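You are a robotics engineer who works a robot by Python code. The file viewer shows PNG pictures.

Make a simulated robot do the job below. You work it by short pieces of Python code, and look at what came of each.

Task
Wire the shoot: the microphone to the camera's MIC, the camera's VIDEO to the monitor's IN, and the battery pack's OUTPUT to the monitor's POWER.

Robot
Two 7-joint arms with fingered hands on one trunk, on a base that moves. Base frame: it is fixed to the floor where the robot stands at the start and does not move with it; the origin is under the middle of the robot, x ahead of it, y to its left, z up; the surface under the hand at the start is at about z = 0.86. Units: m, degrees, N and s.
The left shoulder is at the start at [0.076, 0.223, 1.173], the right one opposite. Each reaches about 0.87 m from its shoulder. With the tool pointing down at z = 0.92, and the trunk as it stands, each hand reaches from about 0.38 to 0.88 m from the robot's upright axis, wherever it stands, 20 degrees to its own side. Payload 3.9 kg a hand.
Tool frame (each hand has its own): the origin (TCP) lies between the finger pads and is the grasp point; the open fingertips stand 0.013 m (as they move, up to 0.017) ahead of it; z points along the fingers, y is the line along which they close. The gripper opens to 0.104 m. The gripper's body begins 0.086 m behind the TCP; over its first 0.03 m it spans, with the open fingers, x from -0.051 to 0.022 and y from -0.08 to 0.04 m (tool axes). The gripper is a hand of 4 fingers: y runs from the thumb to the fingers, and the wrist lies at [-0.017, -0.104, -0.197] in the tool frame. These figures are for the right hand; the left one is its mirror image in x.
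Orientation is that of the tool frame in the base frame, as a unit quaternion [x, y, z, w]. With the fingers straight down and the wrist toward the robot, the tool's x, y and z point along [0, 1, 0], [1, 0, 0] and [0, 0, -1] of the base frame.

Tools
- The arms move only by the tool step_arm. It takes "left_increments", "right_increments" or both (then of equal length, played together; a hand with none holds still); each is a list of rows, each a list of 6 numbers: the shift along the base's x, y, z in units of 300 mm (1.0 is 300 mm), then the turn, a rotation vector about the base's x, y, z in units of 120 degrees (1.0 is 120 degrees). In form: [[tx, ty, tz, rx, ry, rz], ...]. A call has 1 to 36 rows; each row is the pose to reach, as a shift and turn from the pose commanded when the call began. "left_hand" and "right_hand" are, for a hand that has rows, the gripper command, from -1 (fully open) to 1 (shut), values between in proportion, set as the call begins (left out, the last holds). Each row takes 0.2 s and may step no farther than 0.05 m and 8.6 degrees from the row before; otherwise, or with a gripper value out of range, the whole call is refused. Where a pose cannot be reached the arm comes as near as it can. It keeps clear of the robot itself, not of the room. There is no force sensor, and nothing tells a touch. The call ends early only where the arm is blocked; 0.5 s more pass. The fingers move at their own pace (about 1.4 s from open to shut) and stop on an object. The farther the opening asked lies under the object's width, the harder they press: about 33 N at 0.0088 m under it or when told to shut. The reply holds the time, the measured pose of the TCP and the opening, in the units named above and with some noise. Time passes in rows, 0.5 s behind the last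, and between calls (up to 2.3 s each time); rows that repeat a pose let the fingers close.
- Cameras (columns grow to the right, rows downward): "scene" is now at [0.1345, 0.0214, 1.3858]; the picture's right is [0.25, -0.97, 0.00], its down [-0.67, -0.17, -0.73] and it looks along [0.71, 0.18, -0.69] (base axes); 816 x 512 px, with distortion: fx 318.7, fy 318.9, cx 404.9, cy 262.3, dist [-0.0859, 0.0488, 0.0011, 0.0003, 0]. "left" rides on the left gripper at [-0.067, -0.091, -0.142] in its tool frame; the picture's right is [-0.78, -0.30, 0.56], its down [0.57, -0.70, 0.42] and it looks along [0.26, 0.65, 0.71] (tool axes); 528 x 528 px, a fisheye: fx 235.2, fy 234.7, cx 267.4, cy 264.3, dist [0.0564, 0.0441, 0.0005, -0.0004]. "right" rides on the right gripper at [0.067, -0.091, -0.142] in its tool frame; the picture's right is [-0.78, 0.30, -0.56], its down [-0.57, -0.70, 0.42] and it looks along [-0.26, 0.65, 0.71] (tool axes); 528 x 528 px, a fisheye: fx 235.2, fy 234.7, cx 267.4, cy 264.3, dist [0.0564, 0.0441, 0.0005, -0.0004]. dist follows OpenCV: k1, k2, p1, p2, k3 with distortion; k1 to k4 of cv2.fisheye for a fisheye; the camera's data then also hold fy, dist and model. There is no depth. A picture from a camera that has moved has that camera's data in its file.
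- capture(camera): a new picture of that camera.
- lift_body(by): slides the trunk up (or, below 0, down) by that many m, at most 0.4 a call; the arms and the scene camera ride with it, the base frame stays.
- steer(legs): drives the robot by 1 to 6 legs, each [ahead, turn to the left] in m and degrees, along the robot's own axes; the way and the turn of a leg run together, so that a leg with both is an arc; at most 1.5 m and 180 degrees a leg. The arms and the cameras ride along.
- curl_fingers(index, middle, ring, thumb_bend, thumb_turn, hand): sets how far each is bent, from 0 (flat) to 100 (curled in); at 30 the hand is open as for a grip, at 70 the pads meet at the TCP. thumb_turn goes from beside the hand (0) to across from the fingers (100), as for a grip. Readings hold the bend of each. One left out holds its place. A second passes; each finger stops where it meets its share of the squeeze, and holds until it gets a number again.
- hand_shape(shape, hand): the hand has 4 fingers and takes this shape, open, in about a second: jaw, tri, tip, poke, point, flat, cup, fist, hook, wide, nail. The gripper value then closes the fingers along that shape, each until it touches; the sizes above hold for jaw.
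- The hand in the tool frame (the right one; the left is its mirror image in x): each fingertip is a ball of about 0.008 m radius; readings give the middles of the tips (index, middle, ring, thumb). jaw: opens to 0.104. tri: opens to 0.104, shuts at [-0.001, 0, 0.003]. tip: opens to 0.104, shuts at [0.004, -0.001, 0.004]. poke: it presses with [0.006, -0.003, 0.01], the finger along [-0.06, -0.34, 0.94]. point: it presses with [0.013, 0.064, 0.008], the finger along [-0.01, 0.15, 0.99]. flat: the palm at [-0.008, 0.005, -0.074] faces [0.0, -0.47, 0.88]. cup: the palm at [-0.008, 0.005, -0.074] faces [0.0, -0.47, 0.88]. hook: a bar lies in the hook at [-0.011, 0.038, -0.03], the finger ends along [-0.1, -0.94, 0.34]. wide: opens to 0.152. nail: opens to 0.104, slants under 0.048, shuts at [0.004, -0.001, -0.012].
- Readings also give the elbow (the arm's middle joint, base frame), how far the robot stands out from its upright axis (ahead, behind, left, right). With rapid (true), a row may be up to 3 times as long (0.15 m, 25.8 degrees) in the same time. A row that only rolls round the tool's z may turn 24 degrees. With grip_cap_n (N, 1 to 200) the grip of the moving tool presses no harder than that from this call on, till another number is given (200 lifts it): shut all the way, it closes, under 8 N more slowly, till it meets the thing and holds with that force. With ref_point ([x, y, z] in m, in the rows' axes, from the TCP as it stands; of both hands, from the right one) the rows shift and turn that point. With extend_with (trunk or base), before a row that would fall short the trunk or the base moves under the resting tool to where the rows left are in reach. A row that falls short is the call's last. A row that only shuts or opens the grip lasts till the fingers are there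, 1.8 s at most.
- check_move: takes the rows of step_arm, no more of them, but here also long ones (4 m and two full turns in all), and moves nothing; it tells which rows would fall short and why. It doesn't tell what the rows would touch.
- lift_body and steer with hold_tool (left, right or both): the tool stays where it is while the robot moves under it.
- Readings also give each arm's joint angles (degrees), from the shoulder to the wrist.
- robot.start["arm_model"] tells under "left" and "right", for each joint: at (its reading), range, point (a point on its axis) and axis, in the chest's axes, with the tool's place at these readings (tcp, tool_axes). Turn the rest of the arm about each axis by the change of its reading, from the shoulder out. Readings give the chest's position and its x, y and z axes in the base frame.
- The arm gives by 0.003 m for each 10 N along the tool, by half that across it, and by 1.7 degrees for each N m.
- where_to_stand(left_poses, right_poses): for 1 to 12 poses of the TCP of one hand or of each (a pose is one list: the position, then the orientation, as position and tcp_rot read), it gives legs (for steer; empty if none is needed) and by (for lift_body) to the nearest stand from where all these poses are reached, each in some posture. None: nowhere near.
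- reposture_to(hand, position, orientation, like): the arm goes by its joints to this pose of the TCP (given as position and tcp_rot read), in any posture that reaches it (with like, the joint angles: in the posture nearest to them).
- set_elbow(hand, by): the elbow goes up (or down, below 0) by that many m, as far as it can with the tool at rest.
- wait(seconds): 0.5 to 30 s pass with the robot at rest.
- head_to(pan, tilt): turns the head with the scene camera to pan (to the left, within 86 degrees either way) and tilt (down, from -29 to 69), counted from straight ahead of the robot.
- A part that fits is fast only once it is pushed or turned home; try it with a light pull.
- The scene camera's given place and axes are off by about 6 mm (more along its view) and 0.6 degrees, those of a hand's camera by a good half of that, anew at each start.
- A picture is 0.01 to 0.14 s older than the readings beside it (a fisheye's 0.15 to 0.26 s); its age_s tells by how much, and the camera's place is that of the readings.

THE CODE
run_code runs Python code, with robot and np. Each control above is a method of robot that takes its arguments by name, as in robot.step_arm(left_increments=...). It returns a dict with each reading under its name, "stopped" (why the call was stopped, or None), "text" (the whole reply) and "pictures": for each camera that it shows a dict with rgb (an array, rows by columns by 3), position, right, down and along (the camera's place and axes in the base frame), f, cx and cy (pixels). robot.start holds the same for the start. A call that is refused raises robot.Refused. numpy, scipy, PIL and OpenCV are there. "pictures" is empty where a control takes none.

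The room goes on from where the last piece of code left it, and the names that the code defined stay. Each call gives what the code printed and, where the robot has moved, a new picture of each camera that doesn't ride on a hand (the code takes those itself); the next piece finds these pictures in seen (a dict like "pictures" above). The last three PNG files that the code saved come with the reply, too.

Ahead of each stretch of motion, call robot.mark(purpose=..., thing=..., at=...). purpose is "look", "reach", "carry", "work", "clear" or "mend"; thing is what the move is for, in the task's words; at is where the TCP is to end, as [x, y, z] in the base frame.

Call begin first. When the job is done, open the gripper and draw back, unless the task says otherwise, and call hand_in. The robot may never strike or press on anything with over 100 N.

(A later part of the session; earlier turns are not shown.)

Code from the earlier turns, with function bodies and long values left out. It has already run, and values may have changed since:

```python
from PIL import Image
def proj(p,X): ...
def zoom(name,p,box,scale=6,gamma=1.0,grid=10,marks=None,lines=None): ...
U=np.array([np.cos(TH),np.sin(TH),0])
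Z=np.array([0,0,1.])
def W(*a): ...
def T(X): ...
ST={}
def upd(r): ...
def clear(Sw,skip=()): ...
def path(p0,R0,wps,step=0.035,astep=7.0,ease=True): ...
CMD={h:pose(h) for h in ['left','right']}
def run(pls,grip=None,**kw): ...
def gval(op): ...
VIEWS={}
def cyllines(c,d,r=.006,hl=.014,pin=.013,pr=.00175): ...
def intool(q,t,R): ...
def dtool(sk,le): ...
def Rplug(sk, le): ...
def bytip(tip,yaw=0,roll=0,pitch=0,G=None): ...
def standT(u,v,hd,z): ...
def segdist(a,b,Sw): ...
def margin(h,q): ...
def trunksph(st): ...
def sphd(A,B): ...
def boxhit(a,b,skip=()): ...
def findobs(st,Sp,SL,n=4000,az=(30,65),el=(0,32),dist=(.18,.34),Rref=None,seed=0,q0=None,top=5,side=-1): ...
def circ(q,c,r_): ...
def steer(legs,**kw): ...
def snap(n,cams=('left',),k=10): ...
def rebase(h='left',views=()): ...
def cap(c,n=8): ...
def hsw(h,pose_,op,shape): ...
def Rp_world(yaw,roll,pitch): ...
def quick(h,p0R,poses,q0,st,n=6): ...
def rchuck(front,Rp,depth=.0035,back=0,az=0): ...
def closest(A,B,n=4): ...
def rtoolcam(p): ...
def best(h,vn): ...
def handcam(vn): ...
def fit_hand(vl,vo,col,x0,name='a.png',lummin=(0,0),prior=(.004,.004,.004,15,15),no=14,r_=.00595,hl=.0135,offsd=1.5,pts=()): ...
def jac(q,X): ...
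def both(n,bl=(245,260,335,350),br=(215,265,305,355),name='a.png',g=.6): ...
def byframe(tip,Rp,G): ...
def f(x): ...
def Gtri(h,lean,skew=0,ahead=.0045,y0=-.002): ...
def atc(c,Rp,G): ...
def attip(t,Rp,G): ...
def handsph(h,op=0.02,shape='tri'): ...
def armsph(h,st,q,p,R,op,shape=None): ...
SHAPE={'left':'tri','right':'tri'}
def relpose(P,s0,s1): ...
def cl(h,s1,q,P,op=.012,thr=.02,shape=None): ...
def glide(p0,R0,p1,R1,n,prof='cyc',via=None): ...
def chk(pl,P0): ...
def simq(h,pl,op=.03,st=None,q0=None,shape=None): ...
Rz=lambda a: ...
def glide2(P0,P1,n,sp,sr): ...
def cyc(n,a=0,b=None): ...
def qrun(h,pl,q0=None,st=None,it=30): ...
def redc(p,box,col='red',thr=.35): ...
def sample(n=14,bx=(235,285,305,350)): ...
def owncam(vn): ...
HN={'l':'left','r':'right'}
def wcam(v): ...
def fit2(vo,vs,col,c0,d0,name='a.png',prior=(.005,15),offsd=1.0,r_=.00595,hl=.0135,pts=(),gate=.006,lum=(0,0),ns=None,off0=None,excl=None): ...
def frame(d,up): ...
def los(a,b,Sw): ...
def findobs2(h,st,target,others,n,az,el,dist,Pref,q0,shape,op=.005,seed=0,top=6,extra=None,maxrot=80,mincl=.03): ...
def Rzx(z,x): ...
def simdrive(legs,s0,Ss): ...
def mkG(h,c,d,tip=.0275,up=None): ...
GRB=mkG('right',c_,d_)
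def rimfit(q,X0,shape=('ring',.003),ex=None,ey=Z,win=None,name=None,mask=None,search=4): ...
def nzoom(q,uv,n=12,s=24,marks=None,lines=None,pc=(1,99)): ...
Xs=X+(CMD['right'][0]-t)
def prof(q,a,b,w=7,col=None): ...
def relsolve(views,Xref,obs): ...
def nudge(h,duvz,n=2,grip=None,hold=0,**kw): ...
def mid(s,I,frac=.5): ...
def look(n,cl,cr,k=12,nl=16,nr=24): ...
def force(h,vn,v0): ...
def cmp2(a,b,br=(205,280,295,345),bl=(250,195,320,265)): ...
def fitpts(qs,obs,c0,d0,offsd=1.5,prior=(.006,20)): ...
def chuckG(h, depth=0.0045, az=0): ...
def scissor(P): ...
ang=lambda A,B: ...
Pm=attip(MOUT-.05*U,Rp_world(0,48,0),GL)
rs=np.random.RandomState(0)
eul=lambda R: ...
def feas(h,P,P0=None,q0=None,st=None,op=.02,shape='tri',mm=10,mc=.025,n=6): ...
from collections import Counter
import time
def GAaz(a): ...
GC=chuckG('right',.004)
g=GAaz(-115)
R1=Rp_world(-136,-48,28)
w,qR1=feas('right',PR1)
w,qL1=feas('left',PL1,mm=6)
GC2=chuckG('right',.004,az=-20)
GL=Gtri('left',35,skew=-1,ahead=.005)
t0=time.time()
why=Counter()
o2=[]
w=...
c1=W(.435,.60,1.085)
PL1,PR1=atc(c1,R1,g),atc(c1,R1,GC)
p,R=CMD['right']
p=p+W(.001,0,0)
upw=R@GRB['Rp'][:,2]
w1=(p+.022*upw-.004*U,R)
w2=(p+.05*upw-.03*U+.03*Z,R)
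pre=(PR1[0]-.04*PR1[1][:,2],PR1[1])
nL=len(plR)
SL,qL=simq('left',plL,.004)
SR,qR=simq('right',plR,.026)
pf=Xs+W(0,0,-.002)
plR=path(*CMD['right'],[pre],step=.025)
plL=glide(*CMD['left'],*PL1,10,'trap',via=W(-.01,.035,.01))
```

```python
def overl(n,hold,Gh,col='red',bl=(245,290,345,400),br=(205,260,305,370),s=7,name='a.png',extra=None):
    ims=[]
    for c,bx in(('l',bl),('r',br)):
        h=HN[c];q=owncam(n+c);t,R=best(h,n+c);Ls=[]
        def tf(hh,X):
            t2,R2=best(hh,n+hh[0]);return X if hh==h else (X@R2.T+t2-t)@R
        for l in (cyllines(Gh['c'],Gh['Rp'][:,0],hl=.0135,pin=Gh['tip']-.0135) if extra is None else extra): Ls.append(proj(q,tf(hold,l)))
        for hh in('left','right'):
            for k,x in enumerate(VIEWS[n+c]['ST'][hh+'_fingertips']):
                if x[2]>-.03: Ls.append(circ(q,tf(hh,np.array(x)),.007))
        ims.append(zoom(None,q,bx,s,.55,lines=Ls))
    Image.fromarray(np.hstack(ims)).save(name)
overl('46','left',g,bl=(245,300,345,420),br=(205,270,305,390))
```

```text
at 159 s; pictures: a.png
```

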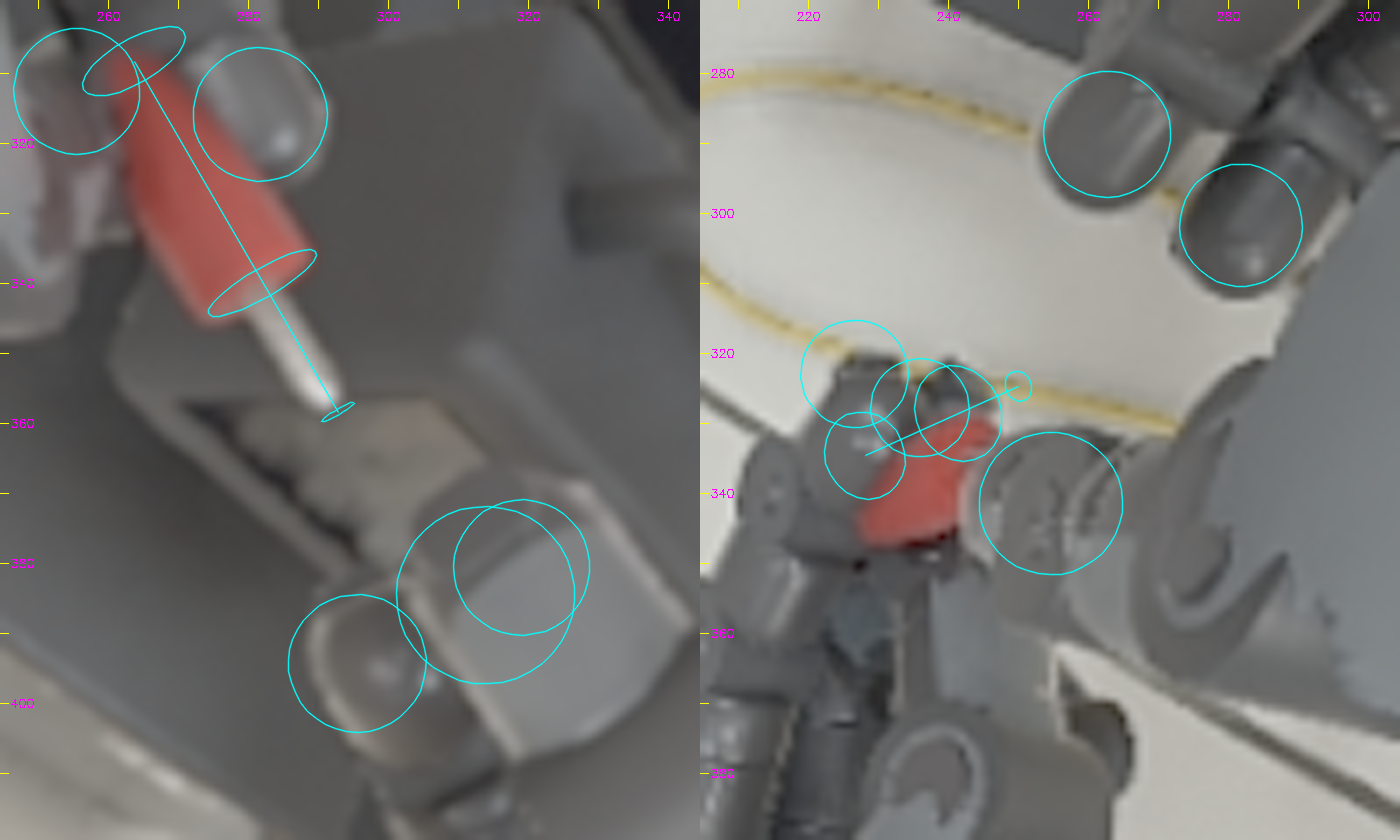

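```python
def crossoff(n,Xl,dr,Xr,dl):
    """Xl: point of left hand (tool) seen in right cam displaced by dr; Xr: point of right hand seen in left cam displaced by dl. returns world offset of left rel. right"""
    tl,Rl=best('left',n+'l');tr,Rr=best('right',n+'r')
    A=np.vstack([jac(handcam(n+'r'),tl+Rl@Xl),-jac(handcam(n+'l'),tr+Rr@Xr)]);b=np.r_[dr,dl];d=np.linalg.lstsq(A,b,rcond=None)[0]
    print('offset uvz mm',(T(d)*1e3).round(1),'in right tool',(Rr.T@d*1e3).round(1),'res',(A@d-b).round(1));return d
dX=crossoff('46',g['c'],(2.8,7),np.array([-.005,.005,.004]),(3.3,1))
def meet(n,hold,Gh,take,Gt,d):
    """command pose for hand 'take' so that the plug held by 'hold' sits at grip Gt"""
    t,R=best(hold,n+hold[0]);t2,R2=best(take,n+take[0]);P=atc(t+R@Gh['c']+d,R@Gh['Rp'],Gt);c=VIEWS[n+take[0]]['CMD'][take]
    return P[0]+c[0]-t2,c[1]@R2.T@P[1]
PR1=meet('46','left',g,'right',GC,dX)
pl=path(*CMD['right'],[(PR1[0]-.03*PR1[1][:,2],PR1[1]),(PR1[0]-.011*PR1[1][:,2],PR1[1])],step=.01)
r=run({'right':pl})
snap('47',('right','left'),10)
overl('47','left',g,bl=(245,295,335,395),br=(205,270,295,370),s=8)
```

```text
offset uvz mm [-2.7  4.8  0.2] in right tool [-2.9 -4.5  1.1] res [-2.5 -0.9  1.2 -1.5]
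right t 161.0 uvz [0.4175 0.5879 1.0988] err mm [ 0.  -0.6  0.6] rot err [-0.09  0.05  0.04] open 0.0243 q [93.8, -0.9, -77.2, 81.4, -133.7, 90.9, 23.9] elbow [0.32 0.22 1.31] chest z 1.3025
["right joints allow a turn about the tool's z of: [200.0, -40.0]"]
at 161 s; pictures: scene, a.png
```

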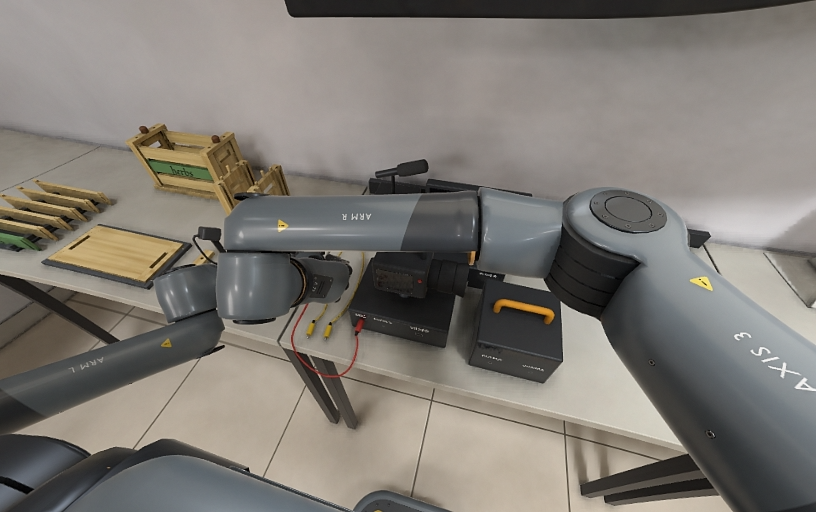

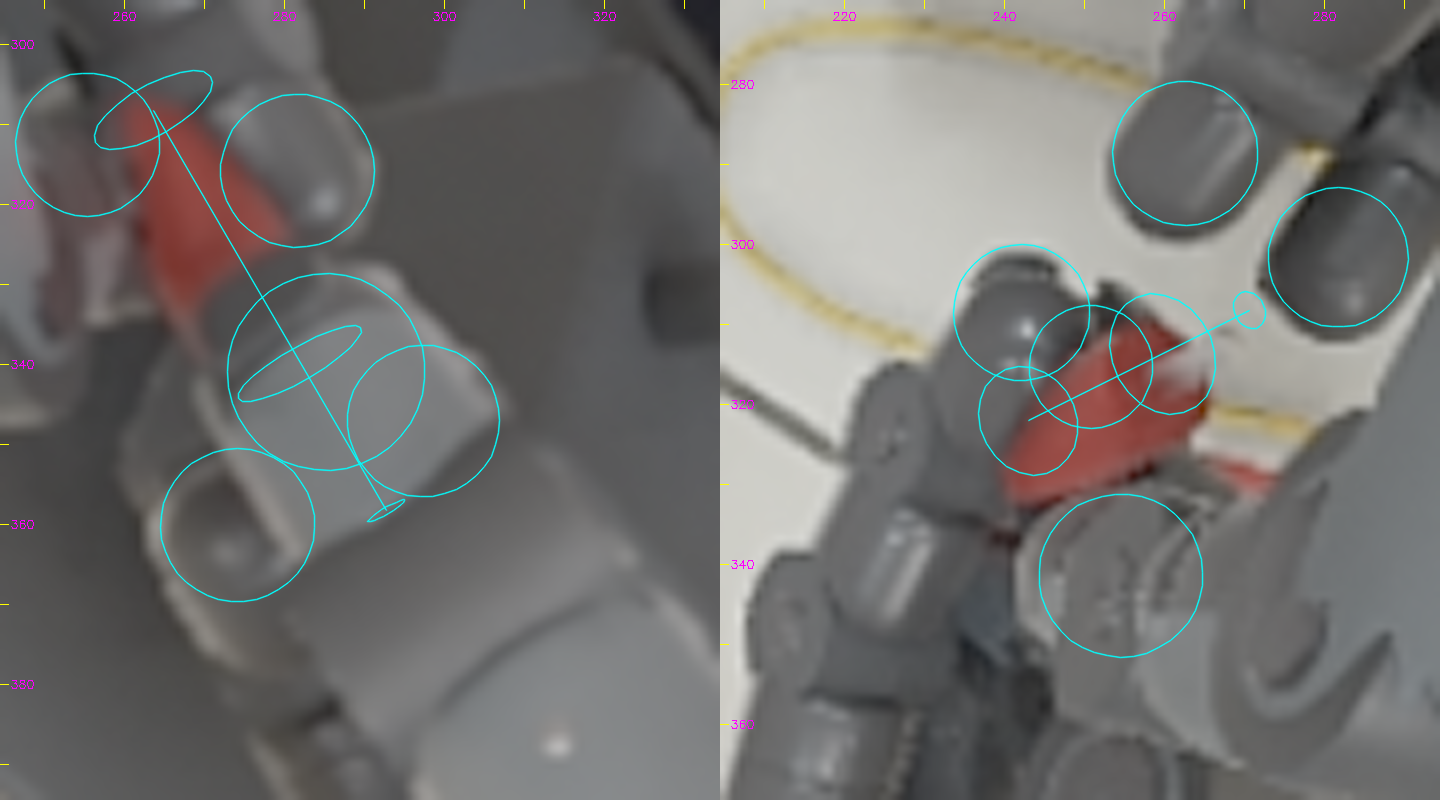

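```python
dX=crossoff('47',g['c']+.0135*g['Rp'][:,0],(-.8,3.0),np.array([-.011,.02,.004]),(-.5,1.2))
tl,Rl=best('left','47l');tr,Rr=best('right','47r')
cc=Rr.T@(tl+Rl@g['c']+dX-tr);dd_=Rr.T@Rl@g['Rp'][:,0];print(cc.round(4),dd_.round(3),'goal',GC['c']+[0,0,.011])
c2,d2=fit2('47r',[],'red',cc,dd_,gate=.0025,prior=(.0015,4))
```

```text
offset uvz mm [-0.7  2.   2. ] in right tool [ 0.3 -2.9 -0.1] res [-0.6 -0.2  0.4 -0.5]
[0.0006 0.0007 0.0237] [-0.002 -0.001 -1.   ] goal [-0.0015 -0.001   0.0245]
c [ 0.0018 -0.0027  0.0171] d [ 0.089 -0.085 -0.992] off [] | world c [0.4293 0.6005 1.0931] d [-0.59  -0.566  0.576]
at 161 s; pictures: a.png
```

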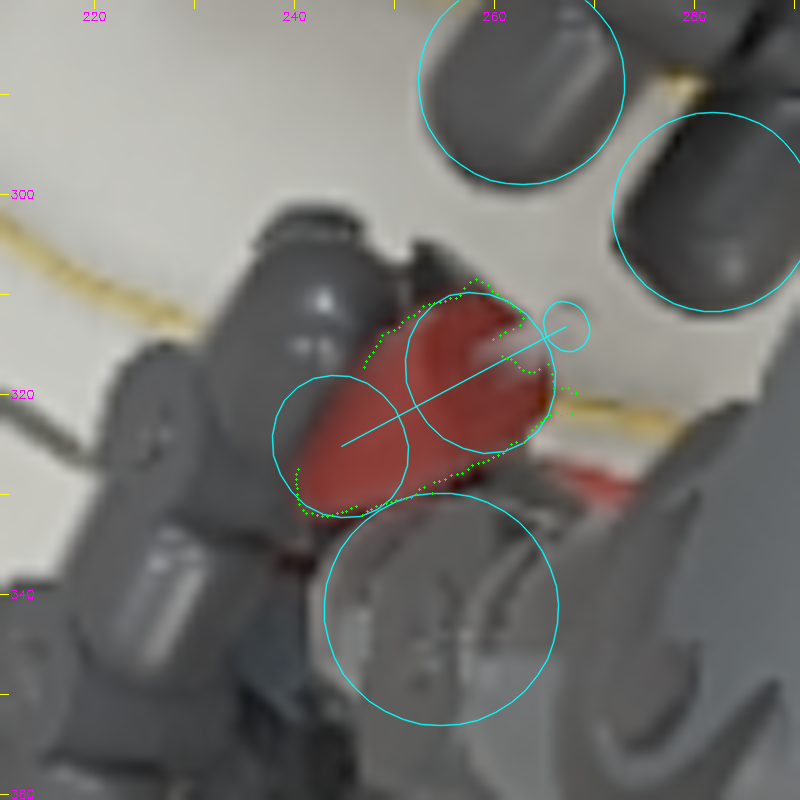

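```python
def tmove(h,dt,n=2,grip=None,hold=0,**kw):
    p,R=CMD[h];return nudge(h,T(R@np.array(dt,float)),n,grip,hold,**kw)
r=tmove('right',(2.3,.8,9.5),3)
snap('48',('right','left'),10)
overl('48','left',g,bl=(245,295,325,385),br=(215,270,295,360),s=9)
tl,Rl=best('left','48l');tr,Rr=best('right','48r');print((Rr.T@(tl+Rl@g['c']+dX-tr)).round(4))
```

```text
right t 162.0 uvz [0.4257 0.5932 1.095 ] err mm [0.2 0.  0.3] rot err [-0.09  0.05  0.04] open 0.0243 q [93.7, -1.8, -77.4, 79.0, -134.0, 89.6, 22.9] elbow [0.32 0.23 1.31] chest z 1.3025
["right joints allow a turn about the tool's z of: [190.0, -40.0]"]
[-0.001  -0.      0.0144]
at 162 s; pictures: scene, a.png
```

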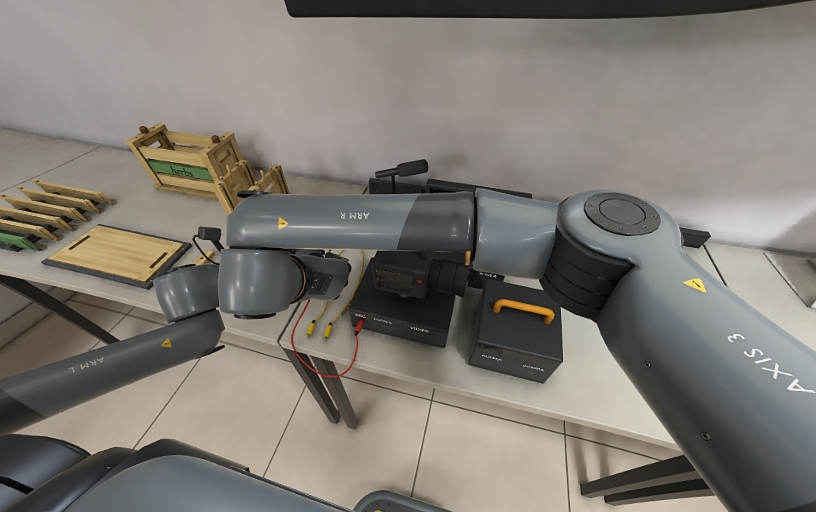

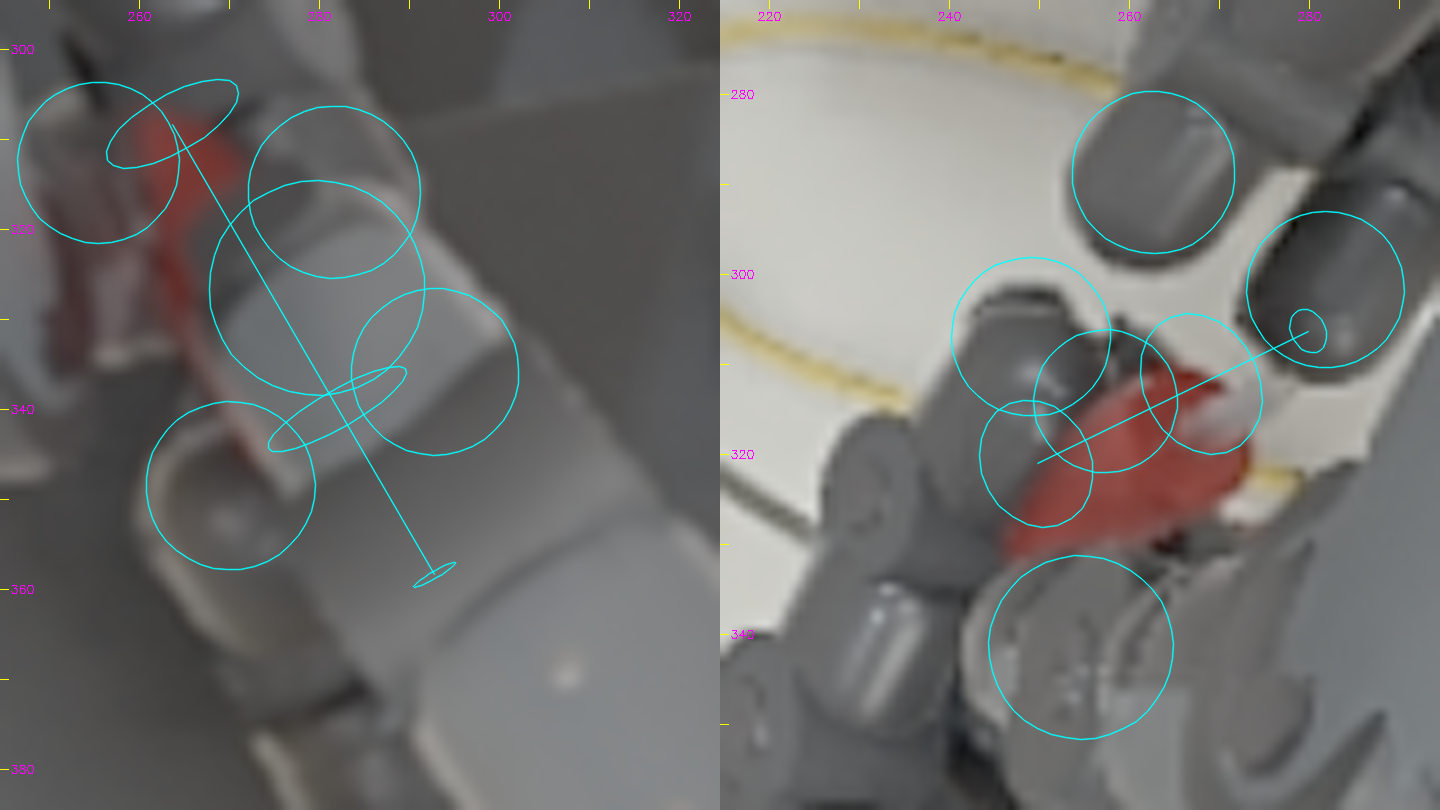

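```python
print(proj(owncam('48r'),[[-.0015,-.001,0],[-.0015,-.003,0]]))
r=tmove('right',(0,-1.3,.3),1,grip=1,hold=4,grip_cap_n=28);print(ST['right_fingertips'],ST['right_bend'],ST['left_fingertips'],ST['left_bend'])
snap('49',('right','left'),10)
overl('49','left',g,bl=(245,295,325,385),br=(215,270,295,360),s=9)
```

```text
[[267.4815555  316.18623182]
 [266.66868177 318.48050371]]
right t 163.5 uvz [0.4247 0.5929 1.0948] err mm [-0.5 -1.5 -0.6] rot err [-0.05  0.1  -0.06] open 0.0038 q [95.4, -1.6, -78.4, 78.9, -132.1, 88.8, 23.8] elbow [0.32 0.23 1.32] chest z 1.3024
["right joints allow a turn about the tool's z of: [200.0, -30.0]"]
[[0.0065, 0.0077, 0.0036], [-0.0117, 0.0104, 0.0032], [-0.0298, -0.0071, -0.0574], [-0.0013, -0.0086, 0.0011]] [70.0, 68.0, 97.0, 69.0, 100.0] [[-0.006, -0.0111, -0.0037], [0.0109, -0.0026, -0.0565], [0.03, -0.0032, -0.0644], [0.012, 0.0032, -0.0045]] [76.0, 100.0, 100.0, 77.0, 100.0]
at 163 s; pictures: scene, a.png
```

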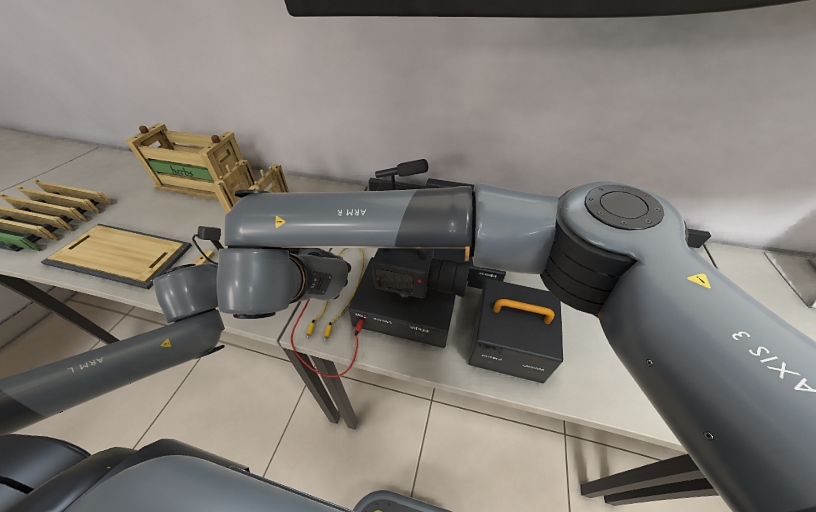

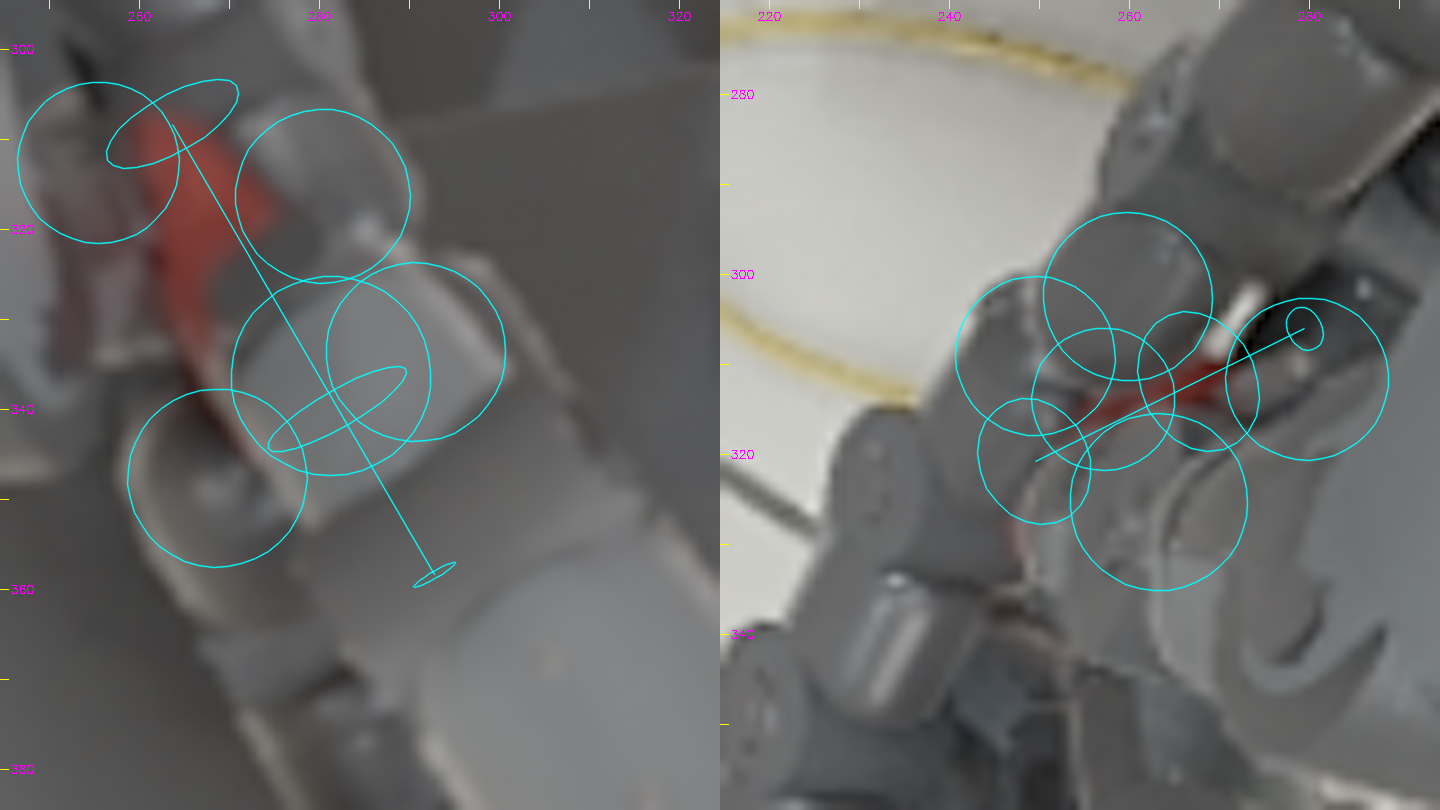

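```python
p,R=CMD['right'];P=(p+R@[-.0005,.0005,.0026],R)
r=run({'right':[CMD['right'],P]},{'right':gval(.017)})
r=run({'right':[P]*3},{'right':1},grip_cap_n=28);print(ST['right_fingertips'],ST['right_bend'],ST['left_fingertips'],ST['left_bend'])
snap('50',('right','left'),10)
overl('50','left',g,bl=(245,295,325,385),br=(215,270,295,360),s=9)
```

```text
right t 165.1 uvz [0.4284 0.5944 1.0952] err mm [ 1.8 -1.2  1.7] rot err [-0.09  0.05  0.04] open 0.018 q [97.1, -1.7, -79.3, 78.0, -130.3, 87.6, 24.2] elbow [0.32 0.23 1.32] chest z 1.2989
["right joints allow a turn about the tool's z of: [230.0, -30.0]"]
right t 166.6 uvz [0.4269 0.5934 1.0924] err mm [ 0.3 -2.2 -1.1] rot err [-0.15  0.17 -0.2 ] open 0.0023 q [97.0, -1.7, -79.4, 78.1, -130.3, 87.8, 24.3] elbow [0.32 0.23 1.32] chest z 1.2989
["right joints allow a turn about the tool's z of: [230.0, -30.0]"]
[[0.0085, 0.0081, 0.0039], [-0.01, 0.0077, 0.0036], [-0.03, -0.0076, -0.0575], [0.0015, -0.0094, 0.0019]] [69.0, 70.0, 98.0, 68.0, 100.0] [[-0.0057, -0.0096, -0.0042], [0.0116, -0.0011, -0.0571], [0.03, -0.0032, -0.0644], [0.0121, 0.0034, -0.003]] [76.0, 100.0, 100.0, 74.0, 100.0]
at 167 s; pictures: scene, a.png
```

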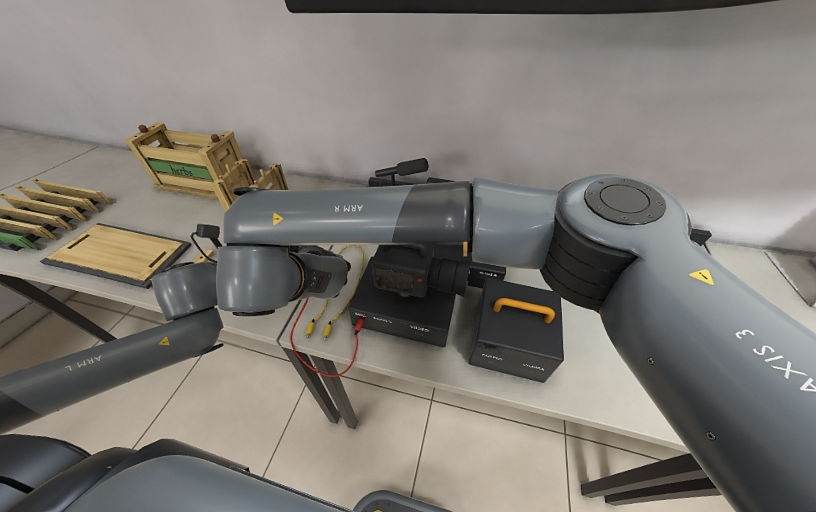

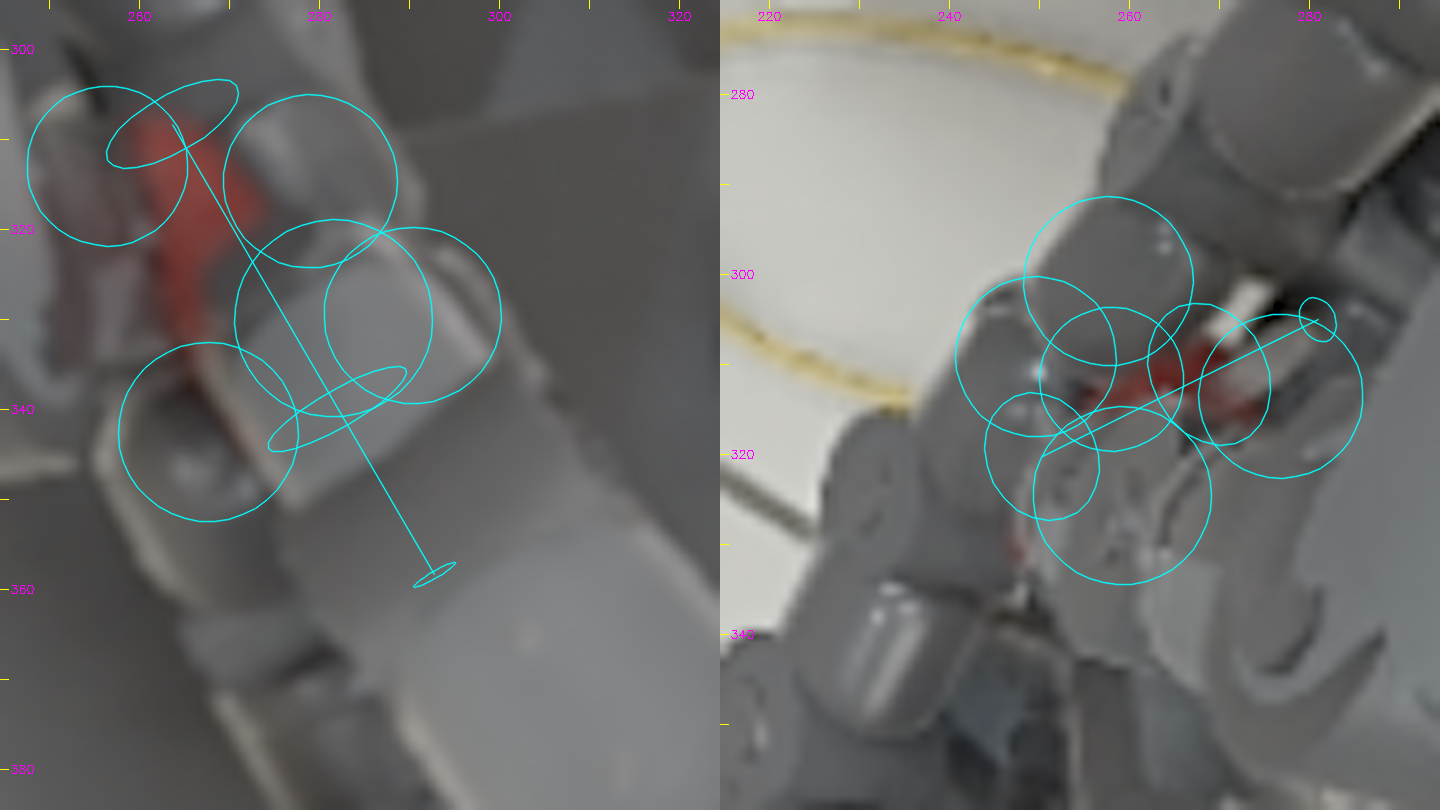

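```python
robot.mark(purpose='mend',thing='red audio lead, plug for the microphone (left hand lets go)',at=(CMD['left'][0]+CMD['left'][1]@[.011,0,-.02]).tolist())
r=tmove('left',(3,0,-1.5),1)
r=upd(robot.curl_fingers(index=71,hand='left'));print(ST['left_fingertips'],ST['left_bend'],ST['right_fingertips'])
snap('51',('right','left'),8)
both('51',(235,285,315,375),(215,270,295,360))
```

```text
left t 167.3 uvz [0.4482 0.602  1.076 ] err mm [-0.8  1.9  2.6] rot err [-0.13 -0.05 -0.12] open 0.0015 q [-38.9, 75.6, -0.3, 127.7, 13.2, 0.3, 151.4] elbow [-0.05  0.82  1.25] chest z 1.2989
["left joints allow a turn about the tool's z of: [360.0, -20.0]"]
[[-0.0066, 0.0009, 0.0026], [0.0116, -0.0011, -0.0571], [0.03, -0.0032, -0.0644], [0.0132, 0.0005, -0.0023]] [71.0, 100.0, 100.0, 73.0, 100.0] [[0.0069, 0.0078, 0.0041], [-0.01, 0.0077, 0.0036], [-0.029, -0.0036, -0.0652], [0.0004, -0.0086, 0.0021]]
at 169 s; pictures: scene, a.png
```

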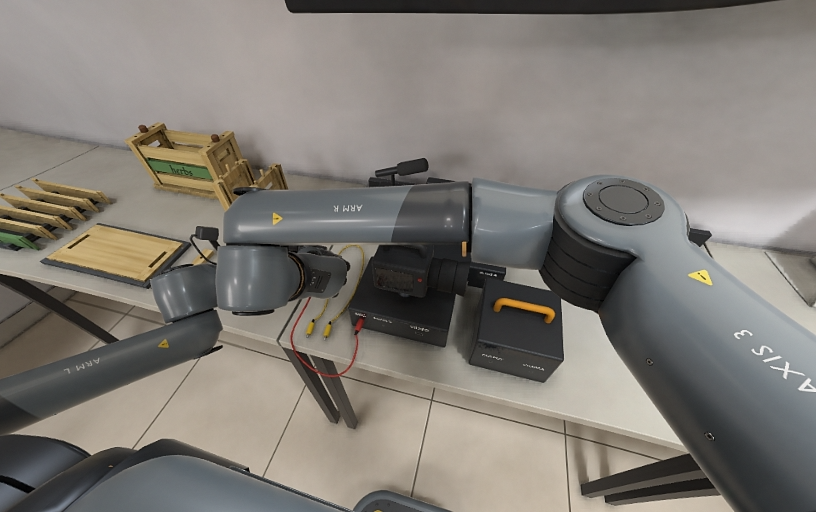

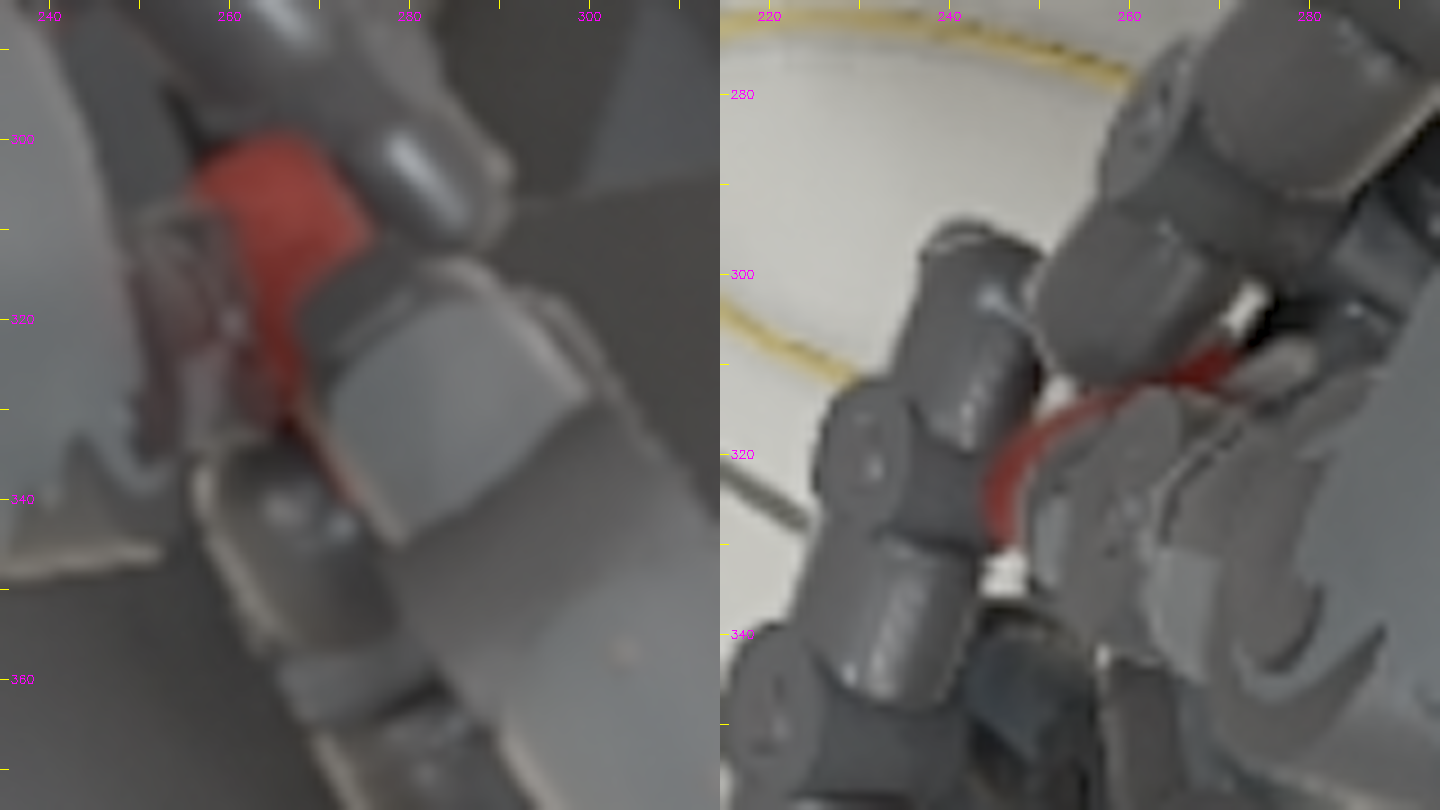

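```python
r=upd(robot.curl_fingers(index=54,hand='left'));print(ST['left_fingertips'],ST['left_bend'],ST['right_fingertips'])
p,R=CMD['left'];pl=[(p+R@np.array(d)*1e-3,R) for d in[(3,1,-1.5),(6,2,-5),(8,4,-12),(8,6,-22),(8,8,-33),(8,9,-40)]]
simq('left',pl,.02)
r=run({'left':pl});print(ST['left_fingertips'],ST['left_bend'],ST['right_fingertips'])
snap('52',('right','left'),8)
Image.fromarray(np.hstack([VIEWS['52l']['rgb'],VIEWS['52r']['rgb']])).resize((1584,792),Image.BICUBIC).save('b.png')
both('52',(215,245,335,365),(185,265,305,385))
```

```text
[[-0.007, 0.0051, 0.0027], [0.0116, -0.0011, -0.0571], [0.03, -0.0032, -0.0644], [0.0114, 0.0023, -0.0028]] [71.0, 100.0, 100.0, 73.0, 100.0] [[0.0069, 0.0078, 0.0041], [-0.01, 0.0077, 0.0036], [-0.029, -0.0036, -0.0652], [0.0005, -0.0084, 0.0012]]
left 6 rows err 0.0000 margin 17 q [-46.  77.   5. 124.  14.   8. 151.] elbow [-0.06  0.82  1.27] {}
left t 171.5 uvz [0.4342 0.6391 1.0694] err mm [-0.9  0.   0.7] rot err [ 0.02  0.08 -0.1 ] open 0.0216 q [-46.8, 77.5, 5.5, 124.2, 14.7, 8.0, 151.0] elbow [-0.06  0.82  1.27] chest z 1.2989
["left joints allow a turn about the tool's z of: [360.0, -20.0]"]
[[-0.0092, 0.0275, 0.0037], [0.0116, -0.0011, -0.0571], [0.03, -0.0032, -0.0644], [0.0127, -0.0001, -0.0018]] [54.0, 100.0, 100.0, 75.0, 100.0] [[0.0069, 0.0078, 0.0041], [-0.01, 0.0077, 0.0036], [-0.029, -0.0036, -0.0652], [0.0007, -0.0085, 0.0014]]
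at 172 s; pictures: scene, b.png, a.png
```

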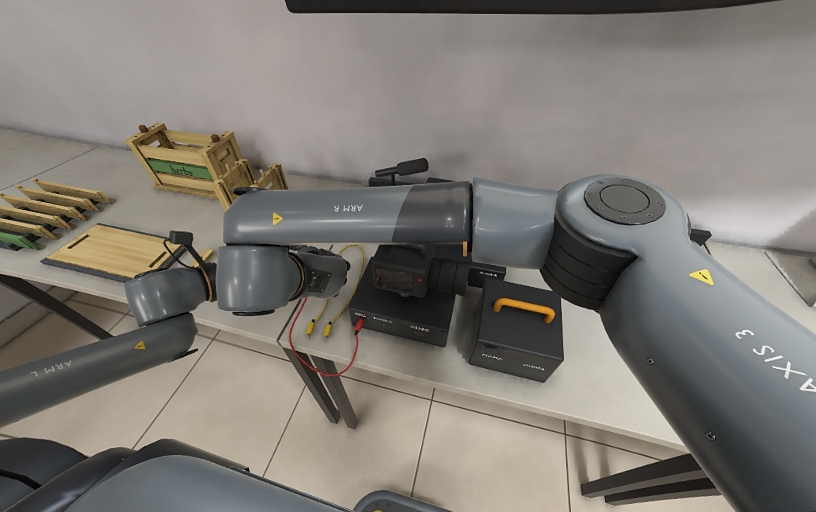

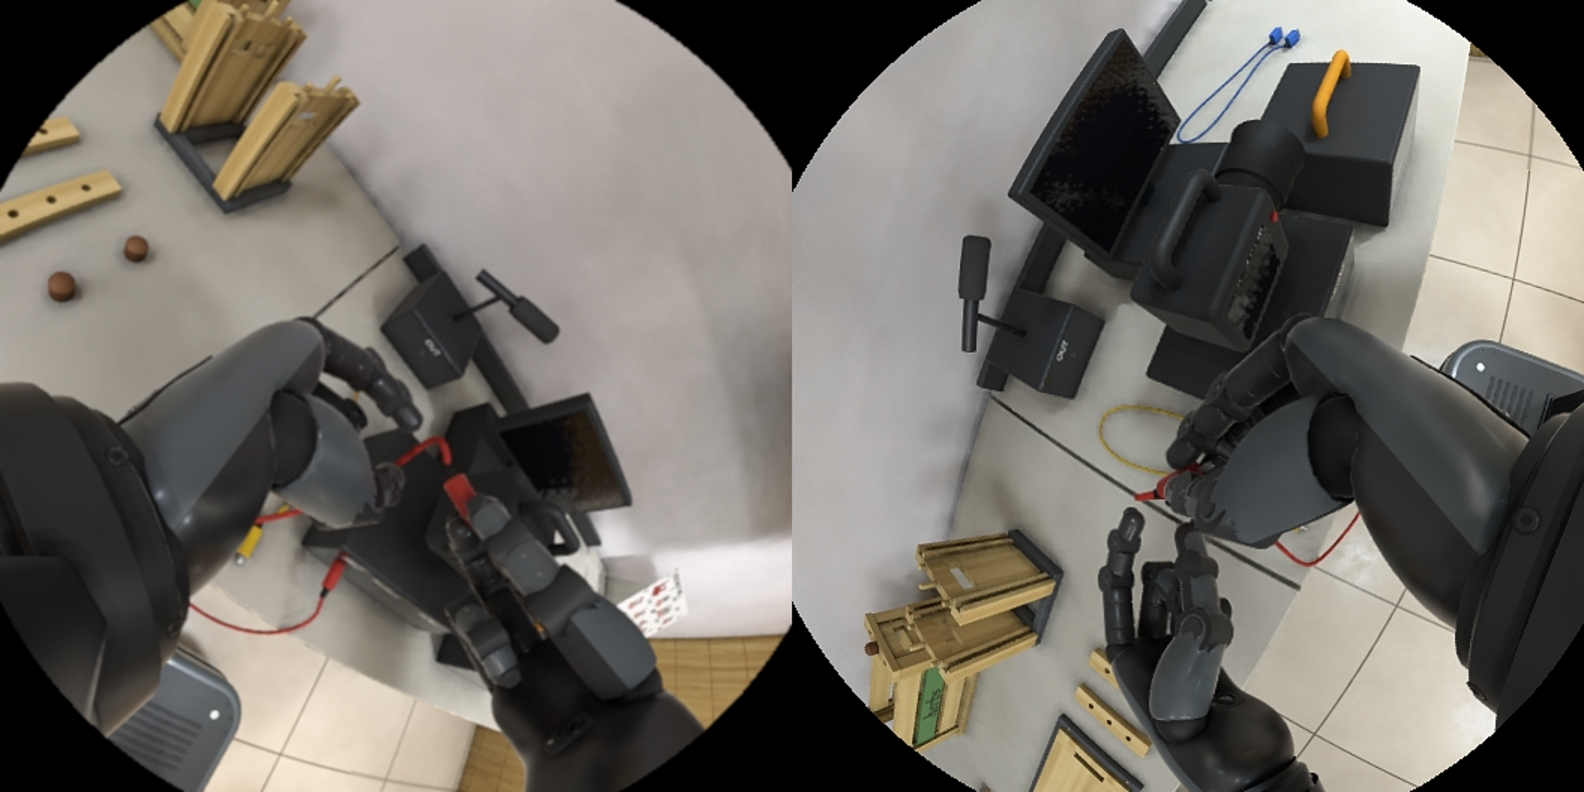

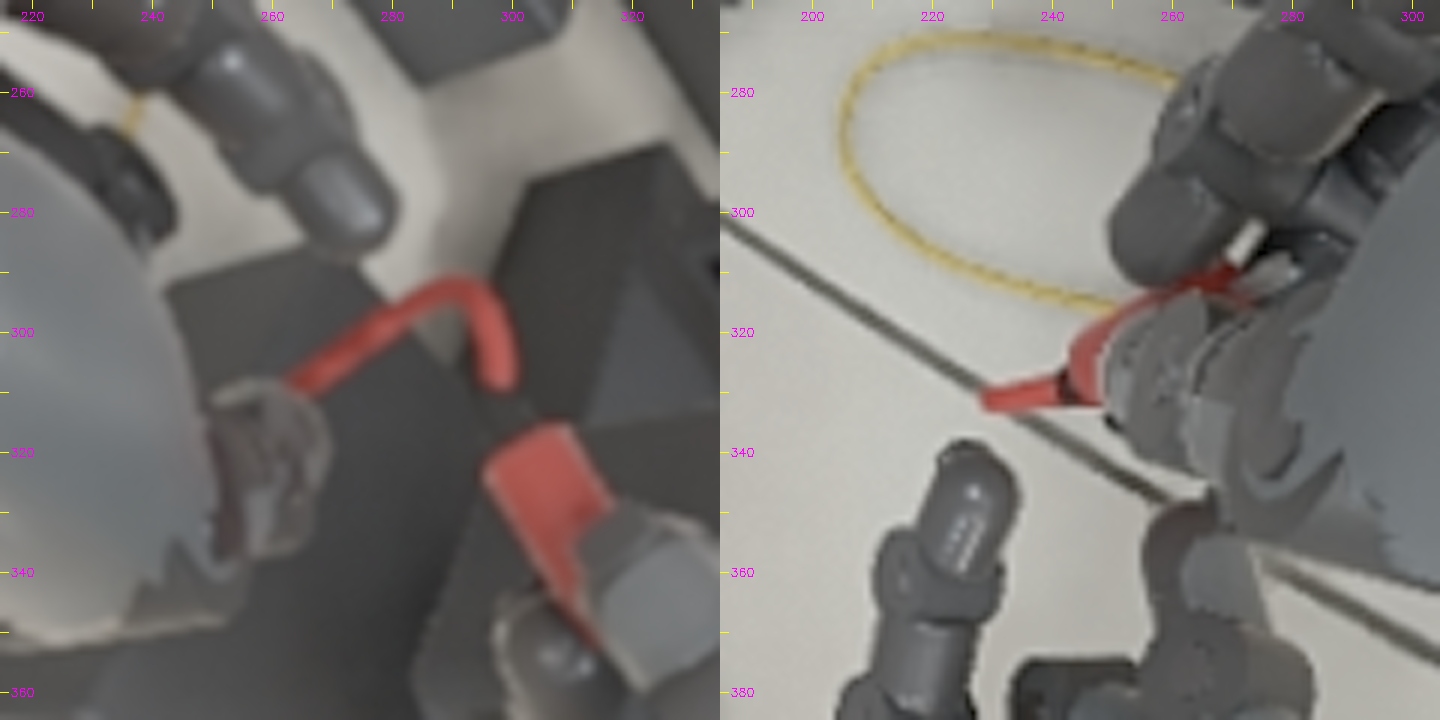

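```python
cR,dR=fit2('52r',['52l'],'red',GC['c']+[0,0,-.001],GC['Rp'][:,0],gate=.005,offsd=2.5,prior=(.001,6),name='b.png')
GC2=chuckG('right',.0045,az=-20)
c2=W(.425,.60,1.09);R2=Rp_world(-88,0,38);PL2,PR2=atc(c2,R2,GL),atc(c2,R2,GC2)
crayL=np.array([.067,.091,.146]);crayL/=np.linalg.norm(crayL)
preL=(PL2[0]-PL2[1]@(.05*np.array([.3,.2,.93])),PL2[1])
plL=glide(*CMD['left'],*preL,9,'trap',via=W(-.005,.012,.005));plR=glide(*CMD['right'],*PR2,9,'trap');print(chk(plL,CMD['left']),chk(plR,CMD['right']))
SL,qL=simq('left',plL,.04,shape='tip');SR,qR=simq('right',plR,.005)
print(np.round([sphd(a,b) for a,b in zip(SL,SR)],3),'open',sphd(hsw('left',preL,.104,'tri'),SR[-1]))
```

```text
c [ 0.0057 -0.0125 -0.0063] d [-0.078 -0.159 -0.984] off [31.5 22.2] | world c [0.4232 0.5995 1.1076] d [-0.726 -0.465  0.506]
(np.float64(0.012), np.float64(6.2)) (np.float64(0.001), np.float64(6.2))
left 9 rows err 0.0000 margin 17 q [-37.  79.   6. 106.  -7.  44. 145.] elbow [-0.03  0.83  1.26] {}
right 9 rows err 0.0001 margin 22 q [  81.   10.  -64.   76. -111.   78.  -28.] elbow [0.34 0.15 1.27] {}
[0.012 0.017 0.025 0.033 0.038 0.042 0.04  0.037 0.036] open 0.05518618831227163
at 172 s; pictures: b.png
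```

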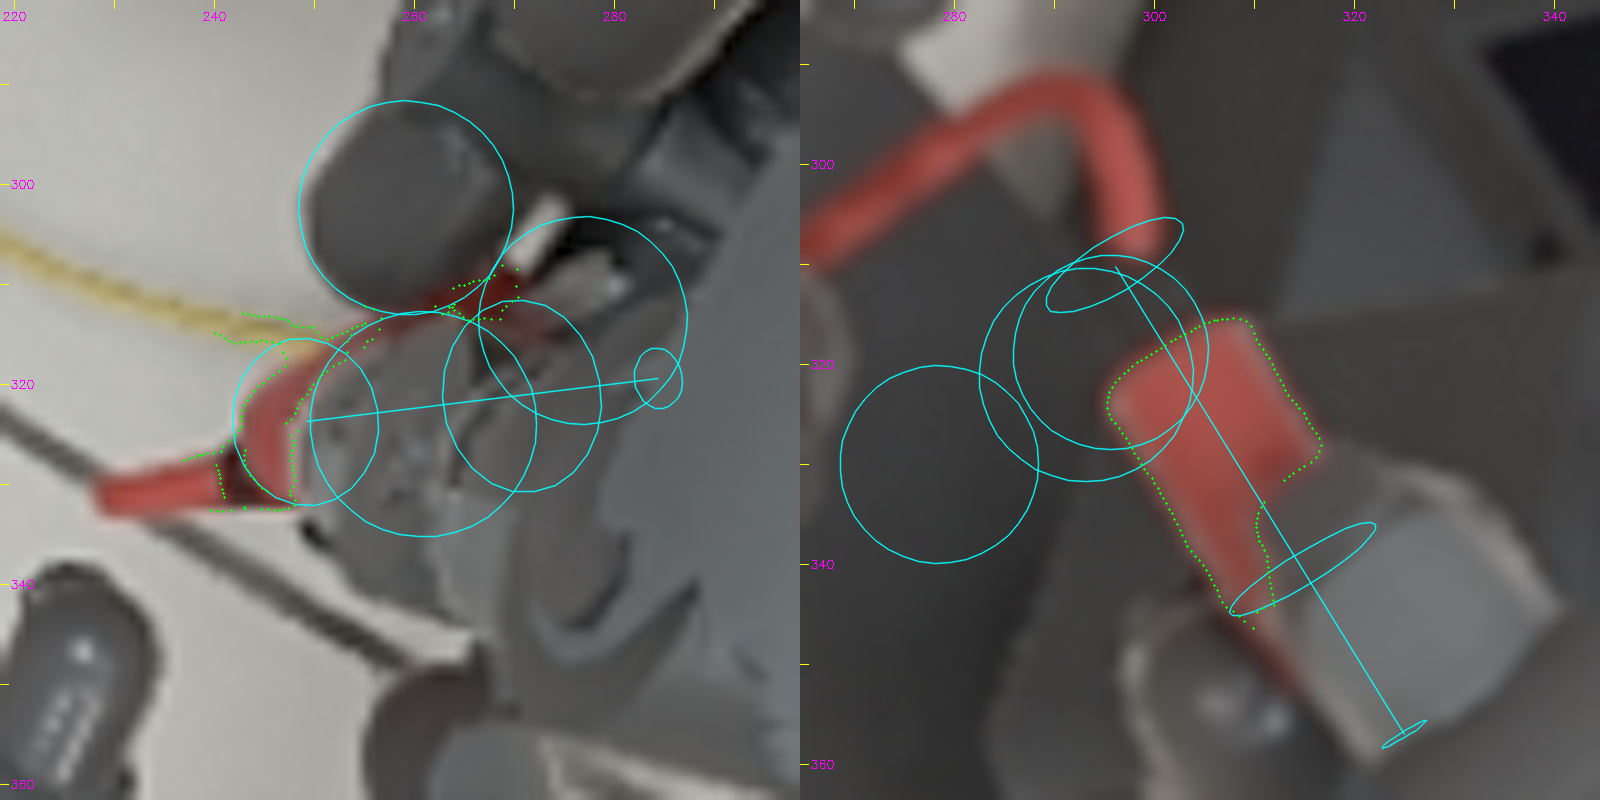

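```python
robot.mark(purpose='mend',thing='red audio lead, plug for the microphone (left hand takes it anew)',at=PL2[0].tolist())
r=run({'left':plL,'right':plR})
r=upd(robot.hand_shape(shape='tri',hand='left'));SHAPE['left']='tri';print(ST['left_fingertips'],ST['right_fingertips'])
snap('53',('right','left'),10)
Image.fromarray(np.hstack([VIEWS['53l']['rgb'],VIEWS['53r']['rgb']])).resize((1584,792),Image.BICUBIC).save('b.png')
overl('53','right',GC2,bl=(225,260,325,370),br=(205,270,305,380),s=8)
```

```text
left t 173.8 uvz [0.4142 0.6479 1.1188] err mm [-0.9  0.8  1.5] rot err [ 0.14 -0.15 -0.11] open 0.0216 q [-42.2, 86.6, 6.1, 108.0, 6.5, 43.6, 134.8] elbow [-0.02  0.83  1.3 ] chest z 1.299
right t 173.8 uvz [0.4261 0.5871 1.0982] err mm [-1.  -2.4  0.5] rot err [-0.02 -0.04  0.06] open 0.0026 q [86.1, 12.4, -70.1, 75.9, -103.8, 72.8, -26.8] elbow [0.35 0.15 1.29] chest z 1.299
["left joints allow a turn about the tool's z of: [110.0, -30.0]", "right joints allow a turn about the tool's z of: [230.0, -80.0]"]
[[-0.0122, 0.0592, 0.0031], [0.0106, 0.0578, 0.0045], [0.0302, -0.0059, -0.0558], [0.001, -0.0573, 0.0018]] [[0.0069, 0.0078, 0.0041], [-0.01, 0.0077, 0.0036], [-0.029, -0.0036, -0.0652], [0.0007, -0.0085, 0.0014]]
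at 175 s; pictures: scene, b.png, a.png
```

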